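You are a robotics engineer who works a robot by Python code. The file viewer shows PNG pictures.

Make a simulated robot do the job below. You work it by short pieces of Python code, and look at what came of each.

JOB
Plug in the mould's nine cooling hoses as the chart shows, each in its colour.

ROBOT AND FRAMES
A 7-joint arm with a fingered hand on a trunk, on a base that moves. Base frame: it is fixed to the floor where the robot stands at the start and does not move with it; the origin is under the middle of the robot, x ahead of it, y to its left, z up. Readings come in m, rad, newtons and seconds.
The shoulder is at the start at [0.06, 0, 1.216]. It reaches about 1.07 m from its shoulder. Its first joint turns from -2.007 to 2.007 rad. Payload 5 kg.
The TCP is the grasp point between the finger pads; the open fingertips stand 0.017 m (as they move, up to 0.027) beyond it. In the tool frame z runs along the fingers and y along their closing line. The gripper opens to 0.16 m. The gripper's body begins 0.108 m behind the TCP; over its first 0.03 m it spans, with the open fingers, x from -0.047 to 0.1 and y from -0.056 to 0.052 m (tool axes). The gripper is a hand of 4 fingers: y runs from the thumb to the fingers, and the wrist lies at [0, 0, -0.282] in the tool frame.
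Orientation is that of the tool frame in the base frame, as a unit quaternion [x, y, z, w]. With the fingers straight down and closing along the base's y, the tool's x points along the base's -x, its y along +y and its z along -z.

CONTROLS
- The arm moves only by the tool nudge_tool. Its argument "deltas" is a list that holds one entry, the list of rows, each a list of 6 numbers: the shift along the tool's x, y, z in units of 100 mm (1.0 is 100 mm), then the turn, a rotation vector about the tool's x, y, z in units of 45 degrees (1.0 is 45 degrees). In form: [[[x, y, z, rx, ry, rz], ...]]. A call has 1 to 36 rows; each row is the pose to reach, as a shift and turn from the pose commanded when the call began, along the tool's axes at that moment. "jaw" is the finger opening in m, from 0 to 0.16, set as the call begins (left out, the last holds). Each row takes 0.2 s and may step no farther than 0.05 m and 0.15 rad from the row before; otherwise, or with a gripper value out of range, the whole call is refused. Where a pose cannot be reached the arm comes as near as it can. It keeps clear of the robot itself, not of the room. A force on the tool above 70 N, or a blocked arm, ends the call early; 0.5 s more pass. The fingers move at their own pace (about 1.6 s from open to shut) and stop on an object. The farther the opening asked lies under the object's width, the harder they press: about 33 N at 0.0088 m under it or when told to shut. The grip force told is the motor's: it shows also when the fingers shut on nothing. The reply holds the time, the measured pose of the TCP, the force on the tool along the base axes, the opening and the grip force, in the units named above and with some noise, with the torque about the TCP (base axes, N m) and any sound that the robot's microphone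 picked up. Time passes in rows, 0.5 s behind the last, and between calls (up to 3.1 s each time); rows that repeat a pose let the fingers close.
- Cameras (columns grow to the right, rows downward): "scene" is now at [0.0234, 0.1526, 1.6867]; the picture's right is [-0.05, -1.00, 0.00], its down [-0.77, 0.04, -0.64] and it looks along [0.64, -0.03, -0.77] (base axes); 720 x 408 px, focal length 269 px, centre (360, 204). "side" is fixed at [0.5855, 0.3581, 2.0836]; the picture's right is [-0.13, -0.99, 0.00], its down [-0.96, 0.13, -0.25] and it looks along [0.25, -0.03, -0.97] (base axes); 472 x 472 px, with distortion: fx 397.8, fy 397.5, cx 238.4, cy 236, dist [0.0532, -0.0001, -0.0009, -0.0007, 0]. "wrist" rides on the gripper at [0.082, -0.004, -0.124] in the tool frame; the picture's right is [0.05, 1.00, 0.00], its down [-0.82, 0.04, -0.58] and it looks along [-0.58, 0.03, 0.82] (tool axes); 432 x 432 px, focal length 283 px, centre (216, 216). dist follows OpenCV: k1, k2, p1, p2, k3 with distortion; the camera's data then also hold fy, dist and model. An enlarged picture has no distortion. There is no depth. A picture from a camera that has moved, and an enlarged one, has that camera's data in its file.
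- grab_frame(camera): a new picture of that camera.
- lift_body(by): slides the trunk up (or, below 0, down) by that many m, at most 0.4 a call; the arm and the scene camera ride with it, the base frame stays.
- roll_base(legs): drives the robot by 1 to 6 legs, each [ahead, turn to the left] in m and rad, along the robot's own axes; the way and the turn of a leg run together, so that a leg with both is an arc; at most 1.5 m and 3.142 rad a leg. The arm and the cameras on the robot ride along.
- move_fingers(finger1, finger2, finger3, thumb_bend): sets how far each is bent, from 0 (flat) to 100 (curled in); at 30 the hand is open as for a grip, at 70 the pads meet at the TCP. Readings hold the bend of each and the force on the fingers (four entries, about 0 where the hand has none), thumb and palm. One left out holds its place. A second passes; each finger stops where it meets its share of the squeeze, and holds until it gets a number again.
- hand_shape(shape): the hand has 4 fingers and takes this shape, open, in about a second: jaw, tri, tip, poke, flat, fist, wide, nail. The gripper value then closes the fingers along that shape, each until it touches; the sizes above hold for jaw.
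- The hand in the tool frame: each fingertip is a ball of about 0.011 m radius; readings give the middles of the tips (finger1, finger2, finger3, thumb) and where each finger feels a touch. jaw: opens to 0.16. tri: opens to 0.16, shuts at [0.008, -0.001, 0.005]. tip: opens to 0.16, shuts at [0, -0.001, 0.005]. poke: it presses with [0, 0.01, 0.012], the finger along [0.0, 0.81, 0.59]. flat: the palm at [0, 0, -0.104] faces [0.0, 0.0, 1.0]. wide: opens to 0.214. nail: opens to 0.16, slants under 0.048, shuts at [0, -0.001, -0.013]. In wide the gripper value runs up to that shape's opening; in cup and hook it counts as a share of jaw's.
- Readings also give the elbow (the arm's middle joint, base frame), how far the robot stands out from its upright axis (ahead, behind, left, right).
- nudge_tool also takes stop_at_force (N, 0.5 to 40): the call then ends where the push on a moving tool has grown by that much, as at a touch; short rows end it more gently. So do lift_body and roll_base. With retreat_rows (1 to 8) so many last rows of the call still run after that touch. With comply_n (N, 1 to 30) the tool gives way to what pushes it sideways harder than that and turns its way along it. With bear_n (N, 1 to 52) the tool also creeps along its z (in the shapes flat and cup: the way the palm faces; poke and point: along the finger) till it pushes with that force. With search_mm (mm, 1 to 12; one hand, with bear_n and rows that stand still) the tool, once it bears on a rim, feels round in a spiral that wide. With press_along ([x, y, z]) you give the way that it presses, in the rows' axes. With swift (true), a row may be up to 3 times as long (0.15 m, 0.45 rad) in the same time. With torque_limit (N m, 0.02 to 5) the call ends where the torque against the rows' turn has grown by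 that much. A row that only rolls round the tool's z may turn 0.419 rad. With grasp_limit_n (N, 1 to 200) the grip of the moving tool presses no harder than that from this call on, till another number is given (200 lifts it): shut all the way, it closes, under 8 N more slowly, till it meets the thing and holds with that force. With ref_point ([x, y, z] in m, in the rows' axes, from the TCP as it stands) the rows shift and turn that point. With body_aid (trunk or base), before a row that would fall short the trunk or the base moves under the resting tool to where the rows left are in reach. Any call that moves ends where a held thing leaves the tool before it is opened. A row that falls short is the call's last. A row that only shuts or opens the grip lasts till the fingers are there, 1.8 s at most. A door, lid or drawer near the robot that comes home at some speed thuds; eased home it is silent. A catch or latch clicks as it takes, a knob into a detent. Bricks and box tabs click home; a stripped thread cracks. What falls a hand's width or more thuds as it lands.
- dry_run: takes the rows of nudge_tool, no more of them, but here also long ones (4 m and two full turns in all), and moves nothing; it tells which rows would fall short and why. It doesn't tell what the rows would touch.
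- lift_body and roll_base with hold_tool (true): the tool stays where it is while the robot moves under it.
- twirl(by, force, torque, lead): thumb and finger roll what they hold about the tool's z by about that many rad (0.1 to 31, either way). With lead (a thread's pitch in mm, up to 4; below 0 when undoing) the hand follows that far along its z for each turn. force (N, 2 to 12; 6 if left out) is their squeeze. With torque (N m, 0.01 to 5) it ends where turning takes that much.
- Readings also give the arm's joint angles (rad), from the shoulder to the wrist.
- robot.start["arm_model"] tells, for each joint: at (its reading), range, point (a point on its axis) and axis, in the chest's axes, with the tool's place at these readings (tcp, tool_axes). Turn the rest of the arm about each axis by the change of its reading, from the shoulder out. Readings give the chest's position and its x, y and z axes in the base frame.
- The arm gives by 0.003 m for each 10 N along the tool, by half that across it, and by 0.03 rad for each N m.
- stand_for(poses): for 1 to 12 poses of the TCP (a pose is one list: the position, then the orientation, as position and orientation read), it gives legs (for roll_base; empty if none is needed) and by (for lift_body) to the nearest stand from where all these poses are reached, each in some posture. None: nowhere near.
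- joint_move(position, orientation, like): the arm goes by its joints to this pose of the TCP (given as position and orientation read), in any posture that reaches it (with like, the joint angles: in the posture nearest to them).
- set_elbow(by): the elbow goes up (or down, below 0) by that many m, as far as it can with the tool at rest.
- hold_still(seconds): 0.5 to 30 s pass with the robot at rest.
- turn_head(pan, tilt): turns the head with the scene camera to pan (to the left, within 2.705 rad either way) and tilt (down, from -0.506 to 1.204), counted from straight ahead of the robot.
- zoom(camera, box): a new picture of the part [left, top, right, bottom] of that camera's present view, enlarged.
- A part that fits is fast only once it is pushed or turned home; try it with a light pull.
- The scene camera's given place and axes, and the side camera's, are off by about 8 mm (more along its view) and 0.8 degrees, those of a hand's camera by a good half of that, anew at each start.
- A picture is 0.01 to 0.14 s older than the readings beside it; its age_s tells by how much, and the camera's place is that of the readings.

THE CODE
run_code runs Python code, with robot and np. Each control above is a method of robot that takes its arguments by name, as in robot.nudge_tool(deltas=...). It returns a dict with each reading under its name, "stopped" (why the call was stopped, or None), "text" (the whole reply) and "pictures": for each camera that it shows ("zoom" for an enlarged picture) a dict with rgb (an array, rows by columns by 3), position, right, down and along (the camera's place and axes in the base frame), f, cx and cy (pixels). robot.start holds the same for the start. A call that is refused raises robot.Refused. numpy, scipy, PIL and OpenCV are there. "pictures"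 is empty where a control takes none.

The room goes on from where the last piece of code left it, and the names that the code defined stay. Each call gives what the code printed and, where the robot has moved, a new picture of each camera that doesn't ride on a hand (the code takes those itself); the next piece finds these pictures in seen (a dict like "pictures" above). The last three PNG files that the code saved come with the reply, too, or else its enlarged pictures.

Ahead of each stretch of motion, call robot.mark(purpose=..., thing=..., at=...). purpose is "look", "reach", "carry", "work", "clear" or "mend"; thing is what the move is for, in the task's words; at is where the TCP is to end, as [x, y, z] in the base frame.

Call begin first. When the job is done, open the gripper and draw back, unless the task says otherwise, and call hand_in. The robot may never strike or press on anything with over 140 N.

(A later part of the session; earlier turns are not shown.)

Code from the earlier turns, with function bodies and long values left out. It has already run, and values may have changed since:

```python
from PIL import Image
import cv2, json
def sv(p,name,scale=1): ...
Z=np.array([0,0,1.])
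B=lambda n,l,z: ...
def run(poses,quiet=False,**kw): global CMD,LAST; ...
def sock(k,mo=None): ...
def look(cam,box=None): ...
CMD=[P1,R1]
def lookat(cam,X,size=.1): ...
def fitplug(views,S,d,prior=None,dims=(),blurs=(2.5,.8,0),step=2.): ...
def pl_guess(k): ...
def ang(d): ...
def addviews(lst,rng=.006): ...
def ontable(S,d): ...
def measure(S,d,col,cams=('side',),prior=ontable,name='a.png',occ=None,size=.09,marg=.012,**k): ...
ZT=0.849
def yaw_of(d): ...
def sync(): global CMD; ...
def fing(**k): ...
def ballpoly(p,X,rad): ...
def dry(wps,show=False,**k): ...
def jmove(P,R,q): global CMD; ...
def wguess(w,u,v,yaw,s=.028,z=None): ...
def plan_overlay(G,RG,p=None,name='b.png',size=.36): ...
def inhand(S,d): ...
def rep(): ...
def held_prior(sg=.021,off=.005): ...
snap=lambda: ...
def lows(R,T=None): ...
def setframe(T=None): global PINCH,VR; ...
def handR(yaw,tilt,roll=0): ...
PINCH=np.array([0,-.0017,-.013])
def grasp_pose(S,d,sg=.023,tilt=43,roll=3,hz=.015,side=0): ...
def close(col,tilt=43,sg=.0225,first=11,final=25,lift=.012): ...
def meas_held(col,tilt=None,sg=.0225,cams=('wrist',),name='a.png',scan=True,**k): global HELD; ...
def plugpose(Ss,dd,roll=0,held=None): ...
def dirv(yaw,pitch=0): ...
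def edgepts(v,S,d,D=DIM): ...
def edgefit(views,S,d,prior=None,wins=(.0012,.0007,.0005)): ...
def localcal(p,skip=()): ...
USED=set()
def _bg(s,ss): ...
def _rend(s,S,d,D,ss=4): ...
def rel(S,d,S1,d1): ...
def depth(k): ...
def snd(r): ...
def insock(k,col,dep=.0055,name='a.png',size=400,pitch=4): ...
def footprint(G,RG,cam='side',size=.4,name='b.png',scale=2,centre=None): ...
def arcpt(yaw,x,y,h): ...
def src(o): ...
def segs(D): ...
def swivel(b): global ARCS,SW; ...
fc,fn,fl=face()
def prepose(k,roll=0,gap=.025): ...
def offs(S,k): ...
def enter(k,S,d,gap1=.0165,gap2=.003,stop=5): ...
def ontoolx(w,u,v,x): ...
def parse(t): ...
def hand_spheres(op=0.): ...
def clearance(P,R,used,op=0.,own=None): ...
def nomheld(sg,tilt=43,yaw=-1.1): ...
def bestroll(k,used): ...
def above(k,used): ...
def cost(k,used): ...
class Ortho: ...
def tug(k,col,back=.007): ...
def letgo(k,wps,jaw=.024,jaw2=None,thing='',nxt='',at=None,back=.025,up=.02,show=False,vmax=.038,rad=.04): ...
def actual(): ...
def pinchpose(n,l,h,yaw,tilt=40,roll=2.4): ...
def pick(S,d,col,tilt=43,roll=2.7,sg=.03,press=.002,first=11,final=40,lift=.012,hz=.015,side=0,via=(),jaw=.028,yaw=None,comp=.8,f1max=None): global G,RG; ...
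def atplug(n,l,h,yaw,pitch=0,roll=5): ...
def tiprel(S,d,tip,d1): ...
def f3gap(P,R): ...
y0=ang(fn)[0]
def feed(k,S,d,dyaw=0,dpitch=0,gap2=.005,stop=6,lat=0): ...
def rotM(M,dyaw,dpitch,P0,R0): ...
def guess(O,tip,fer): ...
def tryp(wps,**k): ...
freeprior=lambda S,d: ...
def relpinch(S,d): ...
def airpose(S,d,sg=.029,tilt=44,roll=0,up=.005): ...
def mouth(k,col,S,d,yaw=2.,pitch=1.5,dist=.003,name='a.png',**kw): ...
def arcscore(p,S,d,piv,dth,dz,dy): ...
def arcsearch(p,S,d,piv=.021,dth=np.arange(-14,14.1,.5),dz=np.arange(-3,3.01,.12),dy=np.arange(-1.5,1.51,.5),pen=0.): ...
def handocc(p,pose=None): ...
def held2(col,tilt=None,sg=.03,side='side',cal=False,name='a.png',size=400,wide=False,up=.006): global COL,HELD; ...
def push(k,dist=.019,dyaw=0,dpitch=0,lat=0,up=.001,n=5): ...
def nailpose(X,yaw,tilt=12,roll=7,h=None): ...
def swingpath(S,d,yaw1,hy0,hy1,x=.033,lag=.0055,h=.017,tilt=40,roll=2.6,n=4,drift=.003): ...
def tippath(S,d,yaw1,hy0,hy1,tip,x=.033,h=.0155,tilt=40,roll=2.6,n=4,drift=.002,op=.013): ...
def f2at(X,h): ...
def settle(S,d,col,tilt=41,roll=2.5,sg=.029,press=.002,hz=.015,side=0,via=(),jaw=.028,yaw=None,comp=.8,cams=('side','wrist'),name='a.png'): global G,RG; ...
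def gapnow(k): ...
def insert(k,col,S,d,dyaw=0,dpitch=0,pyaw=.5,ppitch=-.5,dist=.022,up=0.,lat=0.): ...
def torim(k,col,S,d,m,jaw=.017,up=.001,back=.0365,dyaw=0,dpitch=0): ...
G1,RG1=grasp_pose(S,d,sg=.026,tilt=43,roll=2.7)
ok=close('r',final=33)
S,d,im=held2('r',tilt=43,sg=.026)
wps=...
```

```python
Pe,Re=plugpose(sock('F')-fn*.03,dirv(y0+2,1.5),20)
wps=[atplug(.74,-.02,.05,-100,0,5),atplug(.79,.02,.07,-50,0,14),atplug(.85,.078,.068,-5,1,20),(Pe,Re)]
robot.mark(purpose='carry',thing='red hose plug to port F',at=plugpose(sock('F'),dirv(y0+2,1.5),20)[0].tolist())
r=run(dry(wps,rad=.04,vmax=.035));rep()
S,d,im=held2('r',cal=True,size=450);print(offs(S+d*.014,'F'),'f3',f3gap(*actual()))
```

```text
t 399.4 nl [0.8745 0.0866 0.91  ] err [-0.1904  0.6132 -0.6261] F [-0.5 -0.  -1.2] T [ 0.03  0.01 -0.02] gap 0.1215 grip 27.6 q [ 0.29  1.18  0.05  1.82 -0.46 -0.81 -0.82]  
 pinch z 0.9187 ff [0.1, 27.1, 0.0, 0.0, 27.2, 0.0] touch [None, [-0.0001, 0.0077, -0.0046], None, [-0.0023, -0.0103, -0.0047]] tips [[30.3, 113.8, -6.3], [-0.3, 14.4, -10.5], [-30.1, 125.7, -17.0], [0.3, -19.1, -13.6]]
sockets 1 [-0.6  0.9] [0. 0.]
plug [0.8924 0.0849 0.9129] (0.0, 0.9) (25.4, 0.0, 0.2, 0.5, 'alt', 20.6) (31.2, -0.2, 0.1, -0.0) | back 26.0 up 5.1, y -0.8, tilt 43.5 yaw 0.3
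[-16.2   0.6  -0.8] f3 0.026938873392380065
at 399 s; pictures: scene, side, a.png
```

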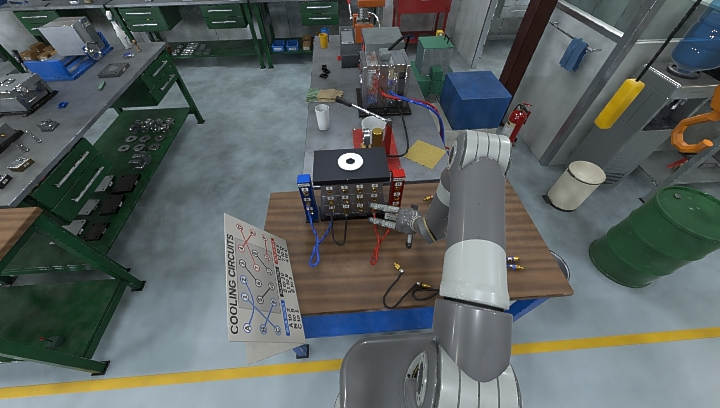

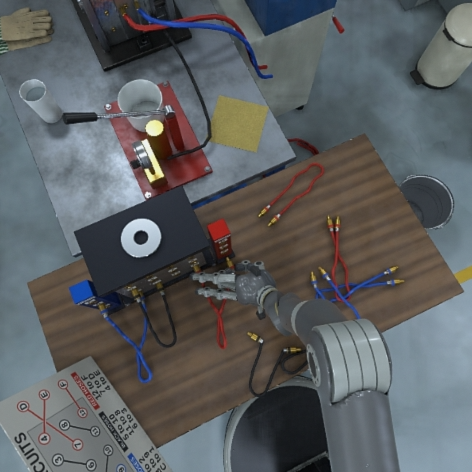

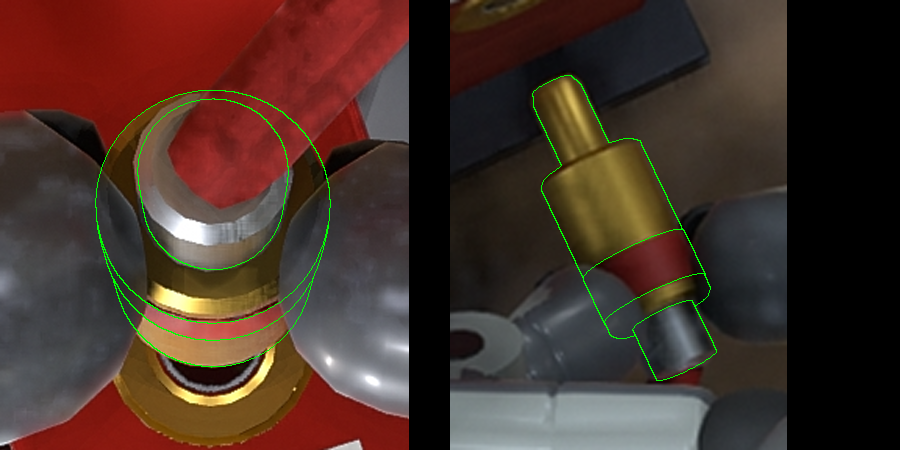

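```python
S,d,o=mouth('F','r',S,d,yaw=2.8,pitch=1.5)
```

```text
sockets 1 [1.3 0.8] [0. 0.]
plug [0.9056 0.0838 0.9134] (2.4, 1.8) (28.0, 0.0, -0.1, 0.0, 'alt', 21.7) (28.2, 0.2, 0.0, -0.0) | back 26.8 up 5.2, y -0.9, tilt 43.3 yaw -0.1
tip [-3.   0.2 -0.1] dir (2.4, 1.8) f3 gap 20.8 F [-0.1 -0.1 -1. ]
at 400 s; pictures: scene, side, a.png
```

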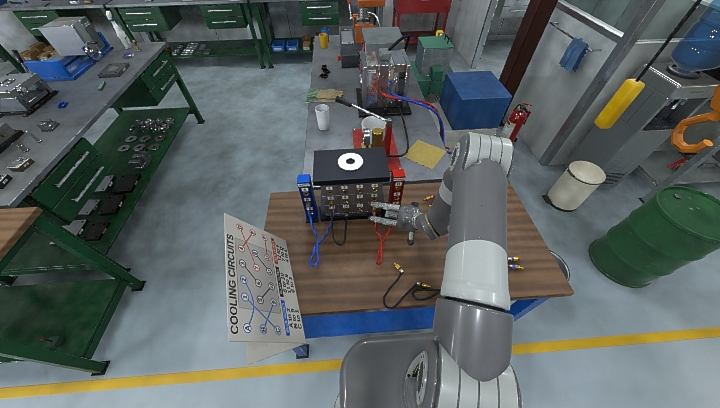

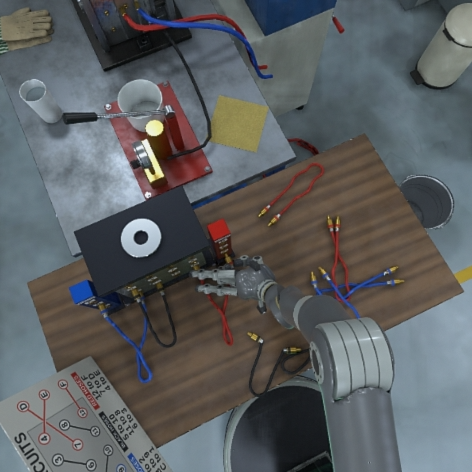

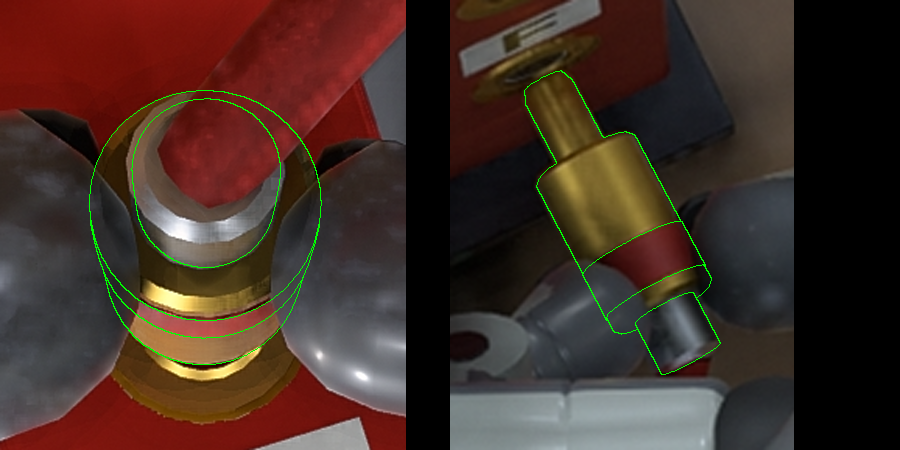

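```python
robot.mark(purpose='work',thing='red hose plug into port F',at=(CMD[0]+fn*.018).tolist())
ok=insert('F','r',S,d);print(ok)
```

```text
t 401.7 nl [0.8968 0.0858 0.9107] err [-3.9895  0.2418 -1.6906] F [-5.5 -1.6 -1.1] T [-0.01  0.   -0.07] gap 0.1215 grip 28.7 q [ 0.3   1.21  0.06  1.74 -0.58 -0.77 -0.76]  
gap after feed 7.0 F [-5.5 -1.6 -1.1]
t 403.4 nl [0.9126 0.0841 0.9121] err [-9.7406 -1.3772 -0.2191] F [-18.5  -3.1   1.5] T [-0.03 -0.21  0.29] gap 0.12 grip 27.9 q [ 0.3   1.22  0.06  1.67 -0.66 -0.72 -0.72]  {'heard': 'snap'}
  ff [0.1, 25.5, 3.2, 0.0, 27.5, 0.1] f3 gap -4.1 heard snap
sockets 1 [0.3 0.2] [0. 0.]
gap 1.1 mm dir (-0.4, 1.0) (21.1, 1.2, 0.7, 0.4, 'alt', 13.8) pinch back 18.6 left -2.1 up 6.1
True
at 403 s; pictures: scene, side, a.png
```

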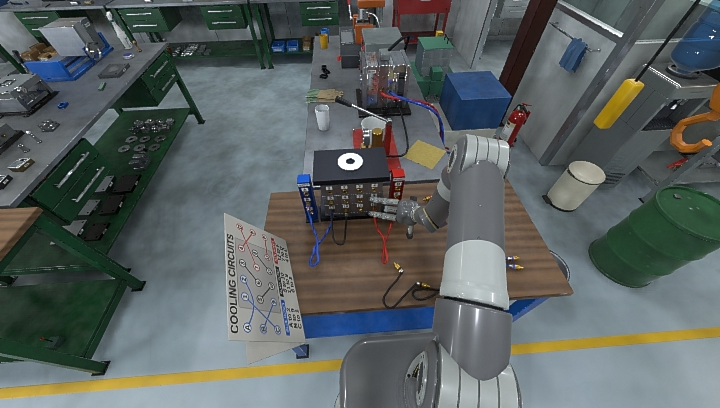

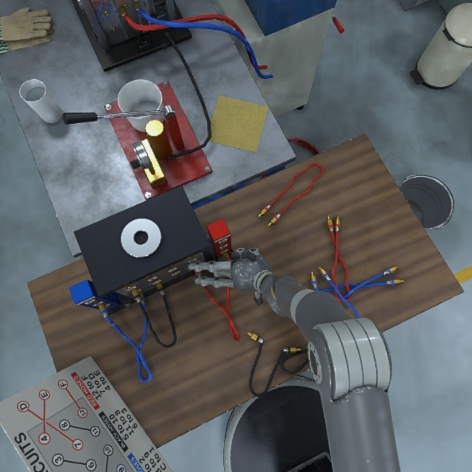

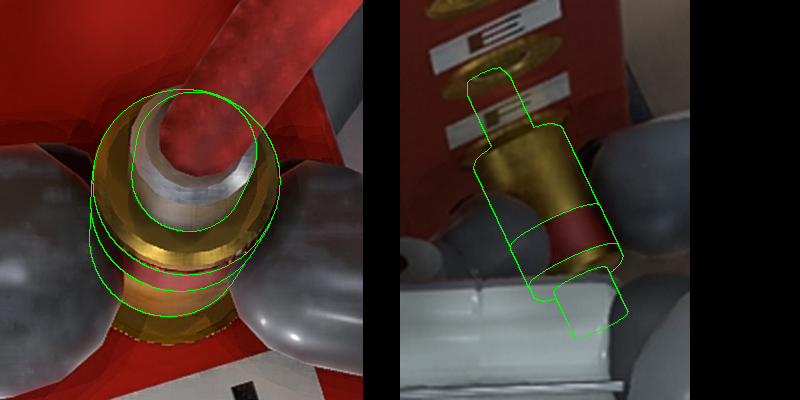

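```python
r=tug('F','r',back=.004)
S,d,m=insock('F','r',pitch=1,dep=.001,name='b.png')
O=Ortho(.70,0.06,.5);O.show('a.png')
```

```text
tug: F [ 4.6 -3.8  0.5] hand came back 1.1 mm
sockets 1 [0.5 1.1] [0. 0.]
gap 0.8 mm dir (-0.4, 1.2) (20.6, 1.2, 0.7, 0.8, 'alt', 12.7) pinch back 20.1 left -2.7 up 6.8
at 405 s; pictures: scene, side, b.png, a.png
```

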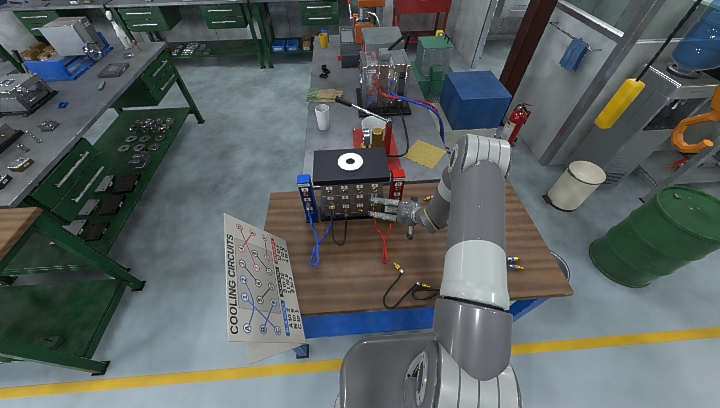

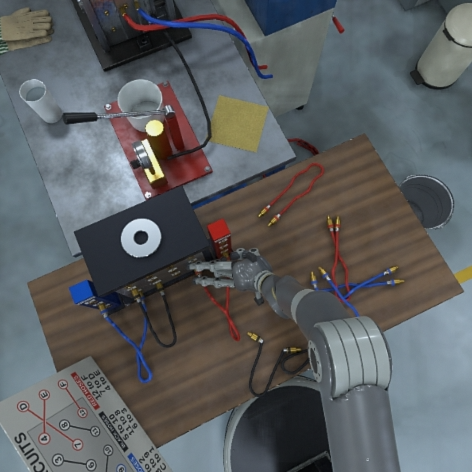

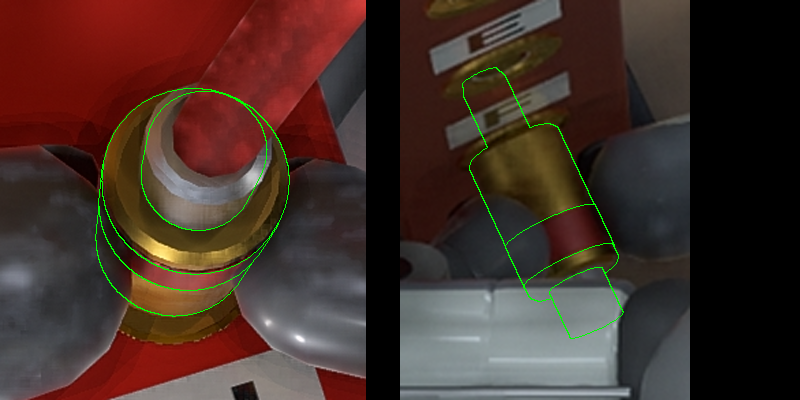

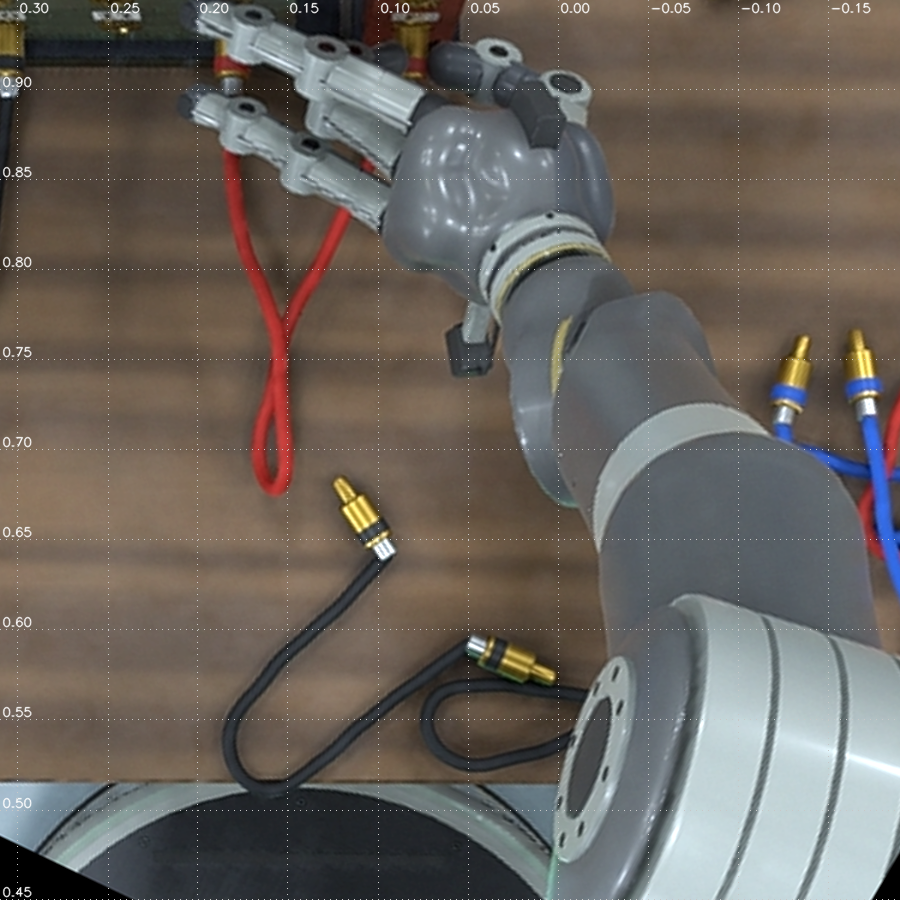

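```python
COL='k';swivel(True)
S,d=guess(O,(338,480),(388,557));Sa,da,im=measure(S,d,'k',name='b.png')
G,RG=grasp_pose(Sa,da,sg=.026,tilt=43,roll=2.7)
O=Ortho(.70,0.25,.5);O.show('a.png',hands=[(G,RG,.013)],plugs=[(Sa,da)])
p=lookat('scene',B(.78,.28,ZT+.05),.5);sv(p,'c.png')
```

```text
plug [0.6721 0.1148 0.8579] (33.9, -0.3) 27
at 405 s; pictures: b.png, a.png, c.png
```

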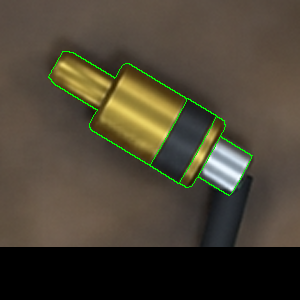

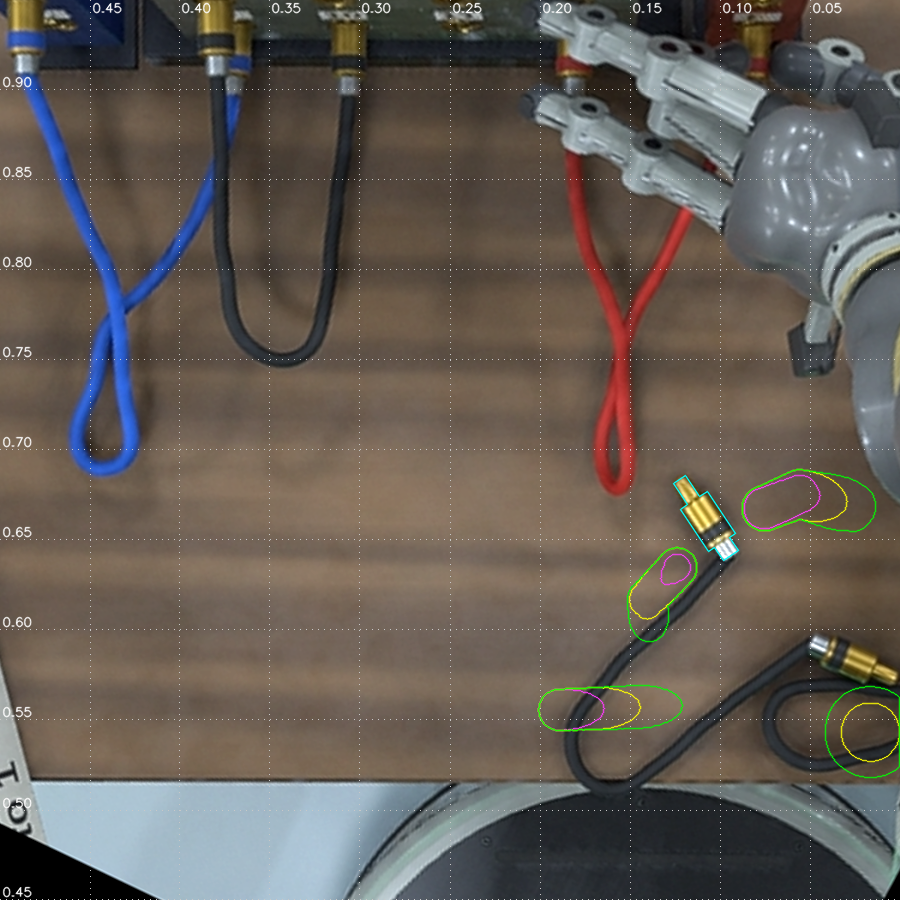

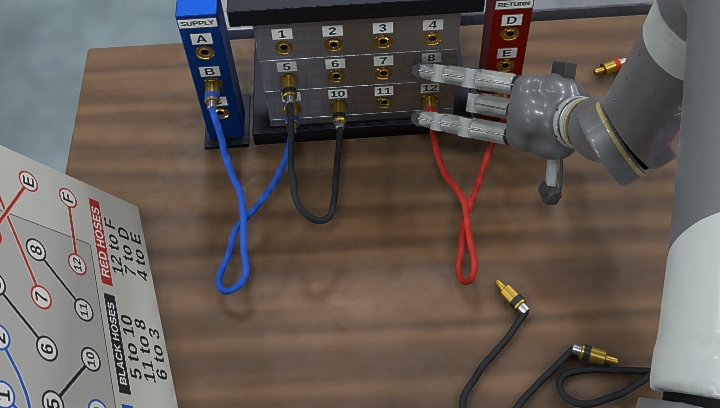

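```python
pin=Sa-da*.026
def gp(S,d,yaw,tilt,roll,sg=.026,hz=.015):
    G,RG=grasp_pose(S,d,sg=sg,tilt=tilt,roll=roll,hz=hz);R2=handR(yaw,tilt,roll);return G+RG@PINCH-R2@PINCH,R2
G,RG=gp(Sa,da,25,42,3)
O=Ortho(.62,0.12,.3);O.show('a.png',hands=[(G,RG,.013)],plugs=[(Sa,da)])
wps=[pinchpose(.80,.075,.10,8,42,16),pinchpose(.70,.09,.085,20,42,8),(G+Z*.05,RG),(G+Z*.018,RG)]
ps=tryp(wps,rad=.04,vmax=.038)
```

```text
10 every row is in reach
[[ 0.31  1.19  0.06  1.73 -0.63 -0.75 -0.74  0.  ]
 [ 0.35  1.11  0.03  1.9  -0.69 -0.82 -0.78  0.  ]
 [ 0.35  1.07 -0.03  2.07 -0.69 -0.93 -0.92  0.  ]
 [ 0.33  1.09 -0.09  2.21 -0.62 -1.06 -1.15  0.  ]
 [ 0.31  1.19 -0.11  2.23 -0.51 -1.17 -1.31  0.  ]]
at 405 s; pictures: scene, side, a.png
```

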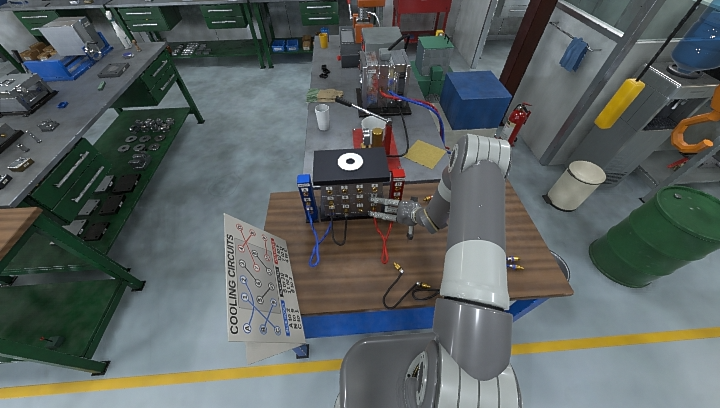

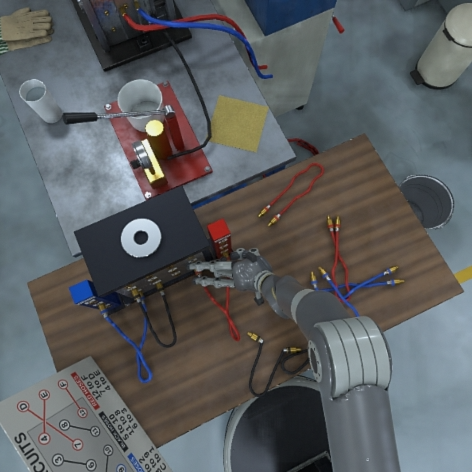

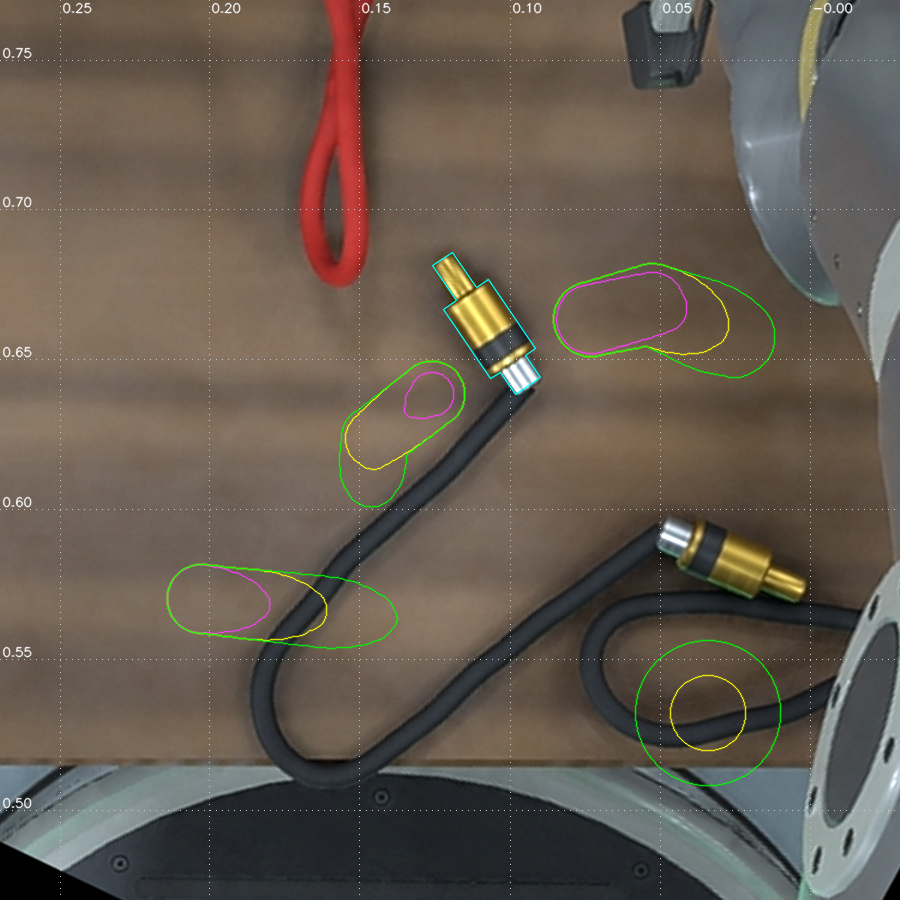

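```python
G,RG=gp(Sa,da,24,42,3)
wps=[pinchpose(.80,.075,.10,8,42,16),pinchpose(.70,.09,.085,20,42,8),(G+Z*.05,RG),(G+Z*.018,RG)]
r=letgo('F',wps,jaw=.028,thing='red hose in port F',nxt='first plug of the black hose 11-8',at=G)
S,d,im=measure(Sa,da,'k',cams=('side','wrist'),occ=handocc);relpinch(S,d)
```

```text
t 408.9 nl [0.6555 0.1051 0.8724] err [-1.7765 -1.4211 -0.169 ] F [-0.1  0.6  0.5] T [-0.02  0.01  0.  ] gap 0.0282 grip 0.1 q [ 0.33  1.23 -0.1   2.21 -0.49 -1.18 -1.33]  
plug [0.6722 0.1148 0.8587] (34.3, -1.5) 162
pinch back 28.7 left -0.3 up 22.4 | tilt 44.1 yaw 7.5
at 409 s; pictures: scene, side, a.png
```

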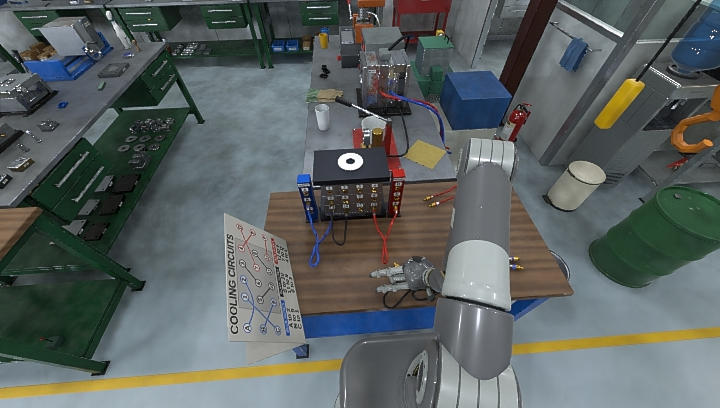

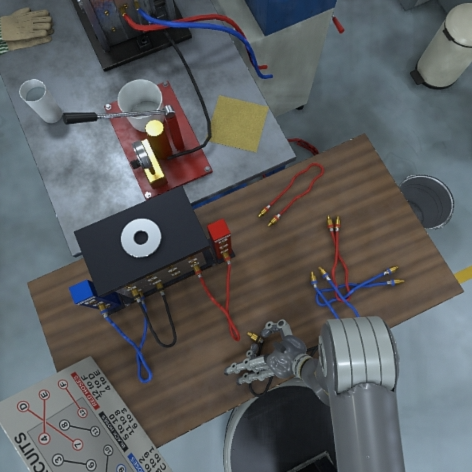

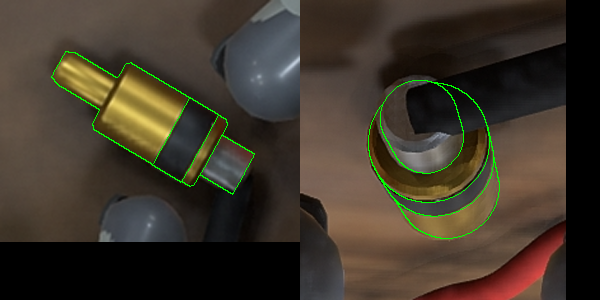

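```python
S[2]=ZT+.009;d=dirv(34,0)
ok,S,d=settle(S,d,'k',tilt=42,roll=3,sg=.0255,yaw=24)
```

```text
t 410.0 nl [0.6589 0.1068 0.8554] err [ 0.1442 -1.4975  2.831 ] F [3.2 0.  8.7] T [-0.15 -0.03  0.03] gap 0.029 grip 0.0 q [ 0.33  1.28 -0.09  2.17 -0.48 -1.18 -1.33]  
 pinch z 0.8642 ff [0.7, 0.0, 0.1, 0.0, 8.3, 0.0] touch [[0.0369, 0.1249, -0.0088], None, None, [0.0077, -0.0265, -0.003]] tips [[30.4, 126.3, -15.7], [0.3, 25.1, -12.0], [-30.2, 123.3, -13.0], [1.2, -26.1, -14.8]]
plug [0.6722 0.1149 0.8584] (33.4, -1.4) 176
pinch back 24.7 left -0.1 up 5.5 | tilt 43.9 yaw 6.6
ok True
at 410 s; pictures: scene, side, a.png
```

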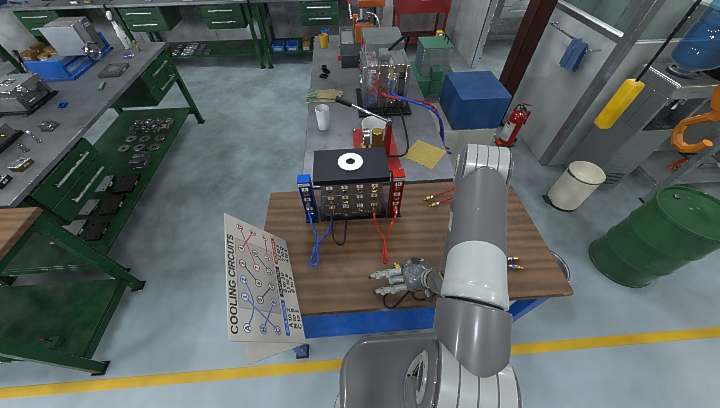

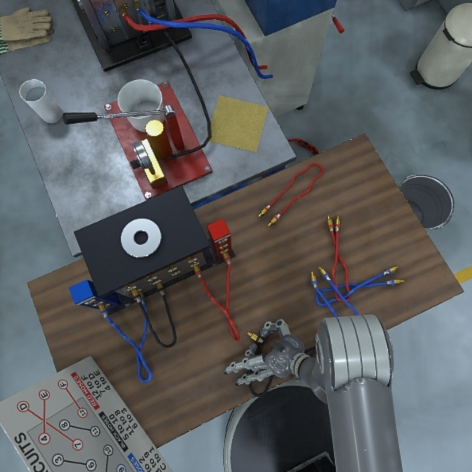

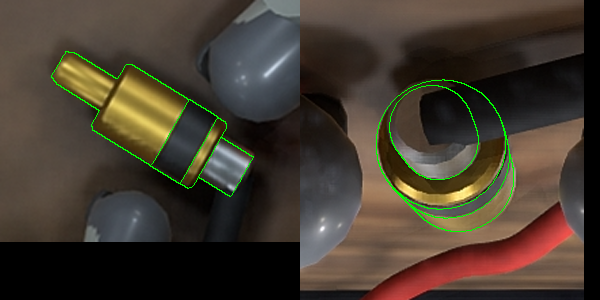

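```python
ok=close('k',final=33);print(ok)
S,d,im=held2('k',tilt=43,sg=.025)
```

```text
pinch z 0.8652 ff [6.2, 7.2, 0.0, 0.0, 9.3, 0.0] touch [[0.0365, 0.1225, -0.0073], [-0.0001, 0.0065, -0.0092], None, [0.0034, -0.0133, -0.0107]] tips [[30.2, 122.6, -12.6], [-0.4, 14.7, -11.9], [-29.7, 108.8, -1.8], [0.1, -19.5, -15.0]]
 pinch z 0.8760 ff [3.1, 26.7, 0.0, 0.1, 27.0, 0.1] touch [[0.0361, 0.1058, 0.0055], [0.0004, 0.0066, -0.0042], None, [-0.0006, -0.0104, -0.0046]] tips [[29.9, 106.8, -0.6], [0.9, 14.0, -11.5], [-30.0, 95.0, 4.2], [-0.6, -18.6, -14.0]]
 pinch z 0.8761 ff [0.0, 26.7, 0.1, 0.1, 27.0, 0.1] touch [None, [-0.0001, 0.0066, -0.004], None, [-0.001, -0.0101, -0.0046]] tips [[28.9, 119.0, -10.1], [0.9, 14.0, -11.5], [-30.4, 123.4, -13.0], [-0.6, -18.6, -14.0]]
True
plug [0.6741 0.1147 0.8691] (28.9, -0.1) (31.4, 0.5, -0.3, 0.0, 'alt', 20.1) (31.8, -0.2, 0.1, -0.2) | back 25.7 up 6.5, y -1.0, tilt 42.5 yaw 2.3
at 415 s; pictures: scene, side, a.png
```

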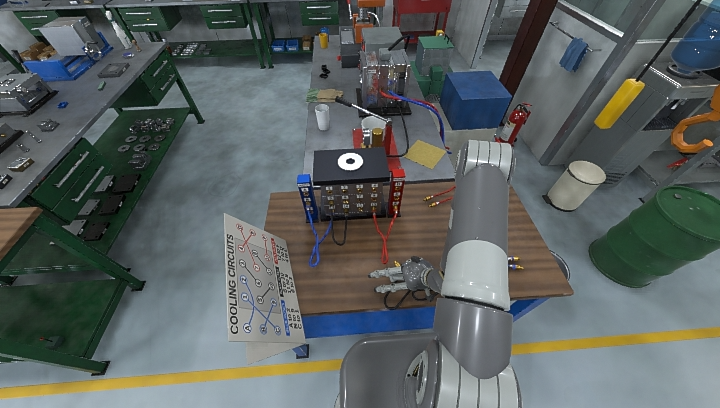

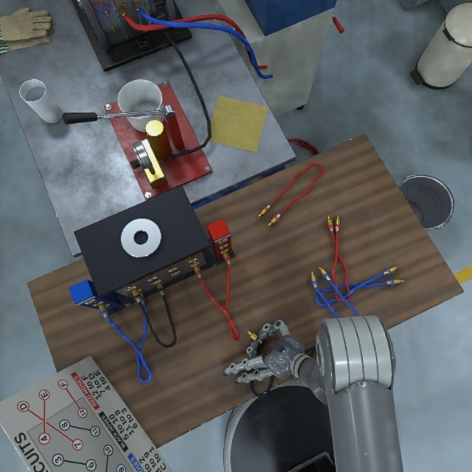

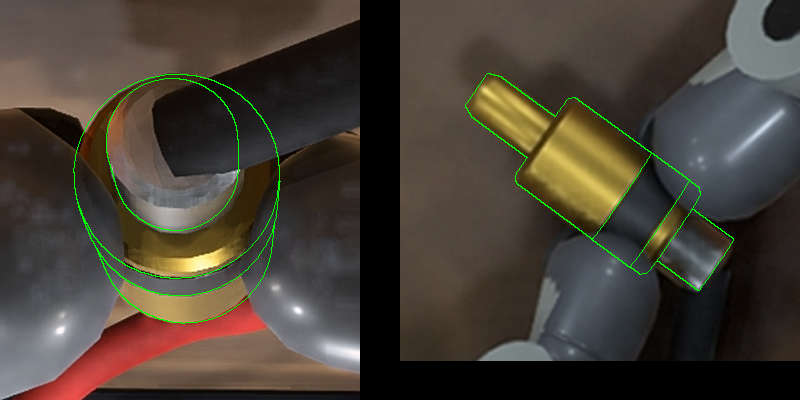

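```python
print([j['range'] for j in robot.start['arm_model']['joints']] if 'joints' in robot.start['arm_model'] else robot.start['arm_model'])
for (n_,pit,yw) in ((.72,-20,40),(.72,-30,40),(.74,-25,50),(.70,-40,40)):
    wps=[atplug(.68,.16,.10,30,-5,5),atplug(.70,.24,.22,yw,pit*.7,5),atplug(n_,.29,.30,yw,pit,5)]
    print(n_,pit,yw);ps=tryp(wps,rad=.05,vmax=.04)
```

```text
{'at': [-0.01798, -0.00367, 0.73513, 1.7476, -0.50388, 1.67395, -1.32418], 'range': [[-1.95477, 1.95477], [-0.31416, 2.70526], [-2.56563, 2.56563], [0.03491, 2.56563], [-2.86234, 2.86234], [-2.86234, 2.86234], [-3.00197, 3.00197]], 'point': [[0.06, -0.0002, -0.0999], [0.06, -0.0002, 0.0001], [0.0595, -0.0002, 0.1161], [0.0874, 0.0268, 0.3871], [0.1827, 0.1162, 0.4042], [0.3749, 0.2962, 0.358], [0.3749, 0.2962, 0.288]], 'axis': [[0.0, 0.0001, -1.0], [-0.018, 0.9998, 0.0001], [-0.0038, -0.0002, 1.0], [-0.684, 0.7295, -0.0024], [0.7188, 0.6734, -0.1731], [-0.2112, 0.8397, -0.5002], [-0.0001, -0.0001, -1.0]], 'slides': [False, False, False, False, False, False, False], 'tcp': [0.3748, 0.2962, 0.0762], 'tool_axes': [[-1.0, 0.0002, 0.0001], [0.0002, 1.0, -0.0001], [-0.0001, -0.0001, -1.0]]}
0.72 -20 40
11 every row is in reach
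[[ 0.3   1.21 -0.09  2.23 -0.46 -1.16 -1.33  0.  ]
 [ 0.2   1.02 -0.08  2.34 -0.46 -1.02 -1.31  0.  ]
 [ 0.09  0.77 -0.06  2.4  -0.6  -0.75 -1.23  0.  ]
 [ 0.09  0.56  0.08  2.38 -0.99 -0.41 -0.98  0.  ]
 [ 0.01  0.4   0.14  2.3  -1.93 -0.28  0.03  0.  ]
 [-0.23  0.34 -0.06  2.24 -2.2  -0.39  0.45  0.  ]]
0.72 -30 40
11 every row is in reach
[[ 0.3   1.21 -0.09  2.23 -0.46 -1.16 -1.33  0.  ]
 [ 0.2   1.02 -0.08  2.34 -0.46 -1.01 -1.31  0.  ]
 [ 0.06  0.75 -0.05  2.39 -0.65 -0.66 -1.21  0.  ]
 [ 0.27  0.56  0.33  2.33 -1.45 -0.13 -0.67  0.  ]
 [-0.39  0.42 -0.25  2.19 -2.28 -0.48  0.57  0.  ]
 [-0.55  0.4  -0.37  2.11 -2.42 -0.63  0.86  0.  ]]
0.74 -25 50
11 every row is in reach
[[ 0.3   1.21 -0.09  2.23 -0.46 -1.16 -1.33  0.  ]
 [ 0.2   1.01 -0.08  2.34 -0.47 -1.01 -1.31  0.  ]
 [ 0.08  0.76 -0.06  2.37 -0.74 -0.69 -1.2   0.  ]
 [ 0.1   0.56  0.09  2.3  -1.52 -0.37 -0.62  0.  ]
 [-0.23  0.45 -0.14  2.17 -2.15 -0.51  0.23  0.  ]
 [-0.38  0.43 -0.24  2.08 -2.3  -0.63  0.52  0.  ]]
0.7 -40 40
11 every row is in reach
[[ 0.3   1.21 -0.09  2.23 -0.46 -1.16 -1.33  0.  ]
 [ 0.19  1.01 -0.08  2.34 -0.46 -1.01 -1.31  0.  ]
 [ 0.05  0.73 -0.05  2.37 -0.69 -0.57 -1.18  0.  ]
 [ 0.61  0.7   0.77  2.27 -1.22  0.31 -1.18  0.  ]
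 [ 0.61  0.69  1.    2.11 -1.02  0.78 -1.49  0.  ]
 [ 0.55  0.67  1.03  2.02 -0.98  0.98 -1.57  0.  ]]
at 415 s; pictures: scene, side
```

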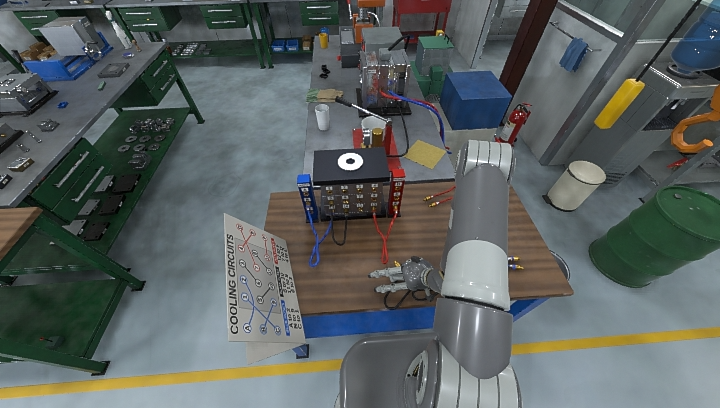

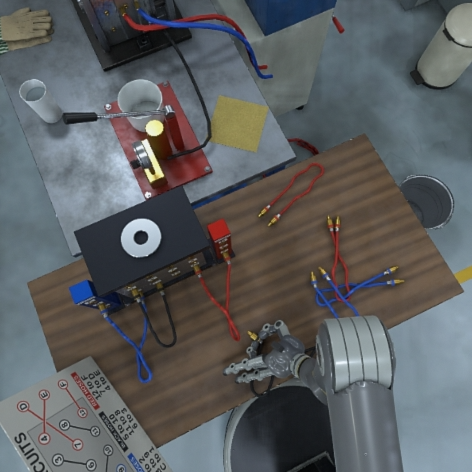

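```python
for (n_,pit,yw) in ((.73,-5,40),(.73,0,50),(.73,-8,30)):
    wps=[atplug(.685,.17,.10,32,0,5),atplug(.71,.26,.20,yw,pit*.7,5),atplug(n_,.31,.28,yw,pit,5)]
    print(n_,pit,yw);ps=tryp(wps,rad=.05,vmax=.04)
```

```text
0.73 -5 40
11 every row is in reach
[[ 0.31  1.22 -0.08  2.22 -0.47 -1.17 -1.34  0.  ]
 [ 0.24  1.08 -0.06  2.32 -0.46 -1.12 -1.33  0.  ]
 [ 0.14  0.88 -0.03  2.39 -0.51 -0.97 -1.29  0.  ]
 [ 0.05  0.69  0.02  2.4  -0.63 -0.75 -1.2   0.  ]
 [ 0.02  0.51  0.11  2.39 -0.79 -0.53 -1.04  0.  ]
 [ 0.03  0.44  0.18  2.37 -0.92 -0.42 -0.91  0.  ]]
0.73 0 50
11 every row is in reach
[[ 0.31  1.22 -0.08  2.22 -0.47 -1.17 -1.34  0.  ]
 [ 0.24  1.08 -0.06  2.32 -0.47 -1.12 -1.33  0.  ]
 [ 0.16  0.9  -0.05  2.36 -0.6  -0.99 -1.28  0.  ]
 [ 0.1   0.73 -0.01  2.35 -0.86 -0.84 -1.14  0.  ]
 [ 0.06  0.57  0.04  2.34 -1.02 -0.71 -0.95  0.  ]
 [ 0.03  0.5   0.07  2.33 -1.1  -0.65 -0.84  0.  ]]
0.73 -8 30
11 every row is in reach
[[ 0.31  1.22 -0.08  2.22 -0.47 -1.17 -1.34  0.  ]
 [ 0.24  1.07 -0.06  2.32 -0.46 -1.11 -1.33  0.  ]
 [ 0.12  0.87 -0.01  2.41 -0.41 -0.96 -1.3   0.  ]
 [-0.    0.66  0.04  2.44 -0.38 -0.71 -1.25  0.  ]
 [-0.05  0.48  0.13  2.41 -0.46 -0.43 -1.17  0.  ]
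 [-0.03  0.41  0.21  2.38 -0.55 -0.28 -1.11  0.  ]]
at 415 s; pictures: scene, side
```

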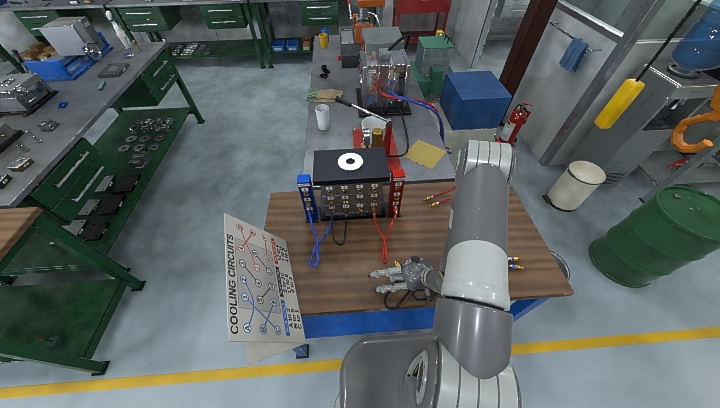

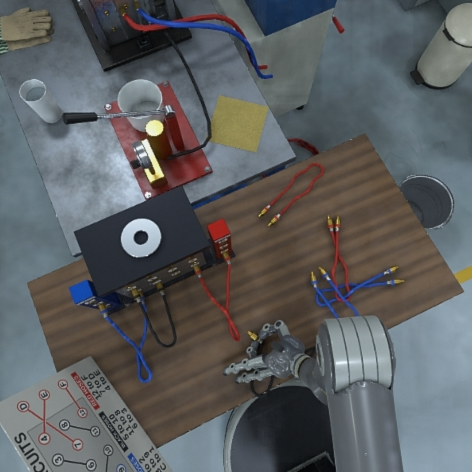

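```python
wps=[atplug(.685,.17,.10,32,0,5),atplug(.705,.26,.20,48,0,5),atplug(.73,.31,.28,50,0,5)]
robot.mark(purpose='carry',thing='black hose plug to port 11',at=plugpose(sock('11'),dirv(y0+2,1.5),1)[0].tolist())
r=run(dry(wps,rad=.05,vmax=.028));rep()
p=lookat('scene',B(.72,.26,ZT+.1),.5);sv(p,'a.png');p=lookat('side',B(.72,.26,ZT+.1),.45);sv(p,'b.png',1.5);sv(look('wrist'),'c.png',1.5)
```

```text
t 417.8 nl [0.7165 0.2976 1.1257] err [-1.6488 -0.0695 -0.7777] F [-1.5 -0.  -1.2] T [0.02 0.02 0.  ] gap 0.1258 grip 26.1 q [ 0.04  0.5   0.08  2.33 -1.1  -0.65 -0.84]  
 pinch z 1.1352 ff [0.0, 26.5, 0.0, 0.0, 26.9, 0.1] touch [None, [-0.0002, 0.0069, -0.003], None, [-0.0018, -0.0096, -0.0052]] tips [[28.9, 119.0, -10.1], [0.9, 14.0, -11.5], [-30.4, 123.4, -13.0], [-0.6, -18.6, -14.0]]
at 419 s; pictures: scene, side, a.png, b.png, c.png
```

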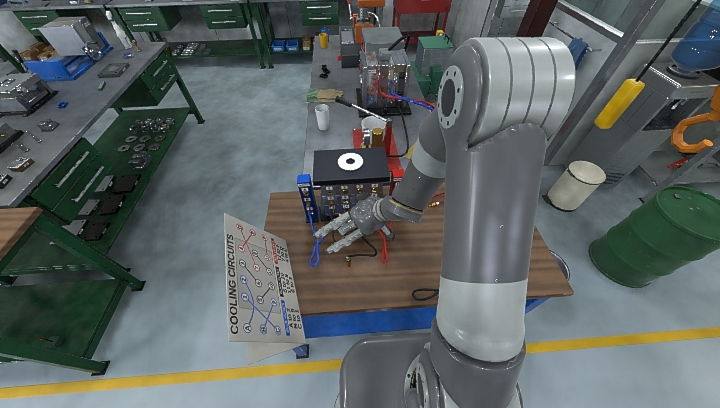

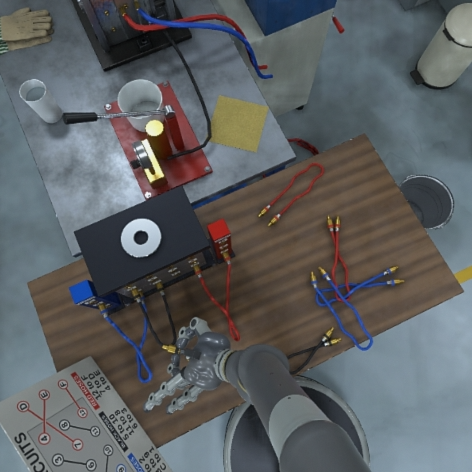

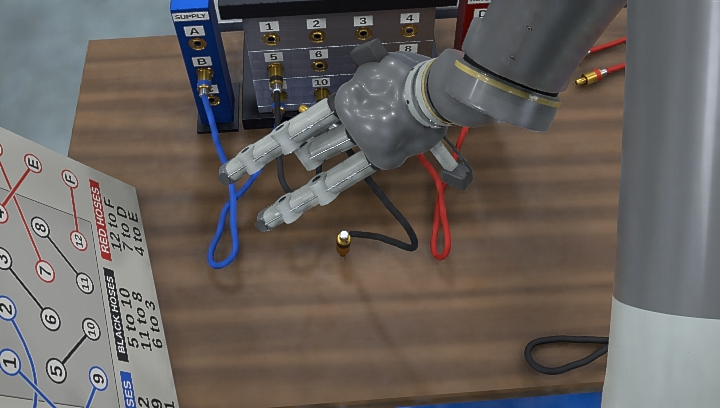

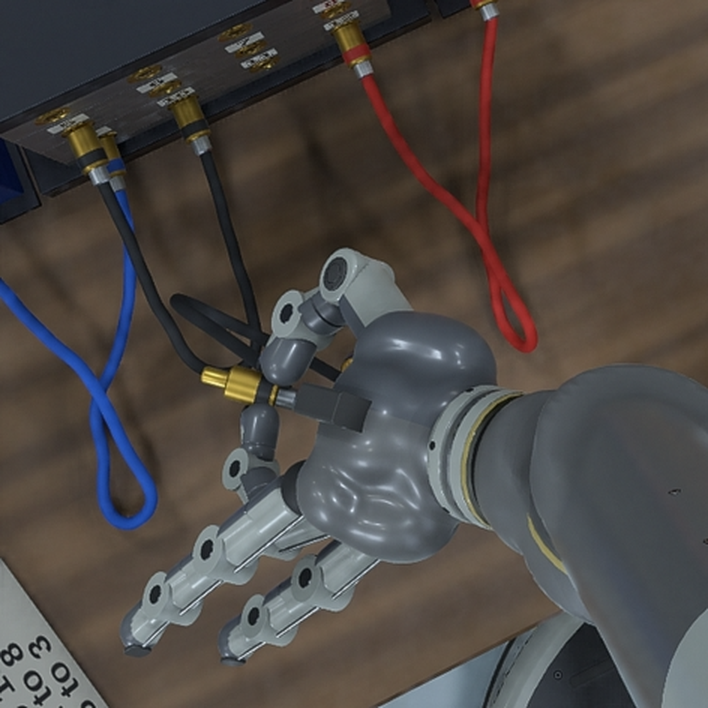

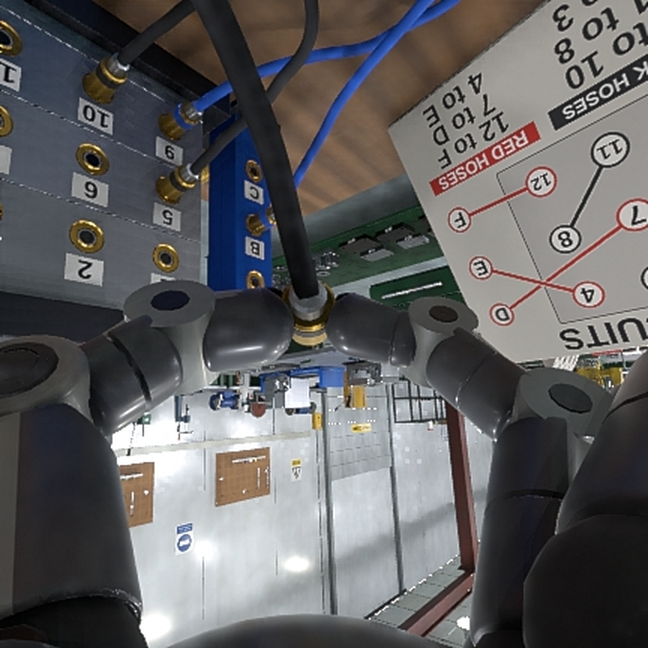

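```python
ims=[]
for i in range(3):
    p=lookat('scene',B(.72,.26,ZT+.1),.36);q=lookat('side',B(.72,.26,ZT+.1),.3)
    ims.append(np.hstack([p['rgb'],cv2.resize(q['rgb'],(408,408))]))
Image.fromarray(np.vstack(ims)).save('a.png')
```

```text
at 421 s; pictures: a.png
```

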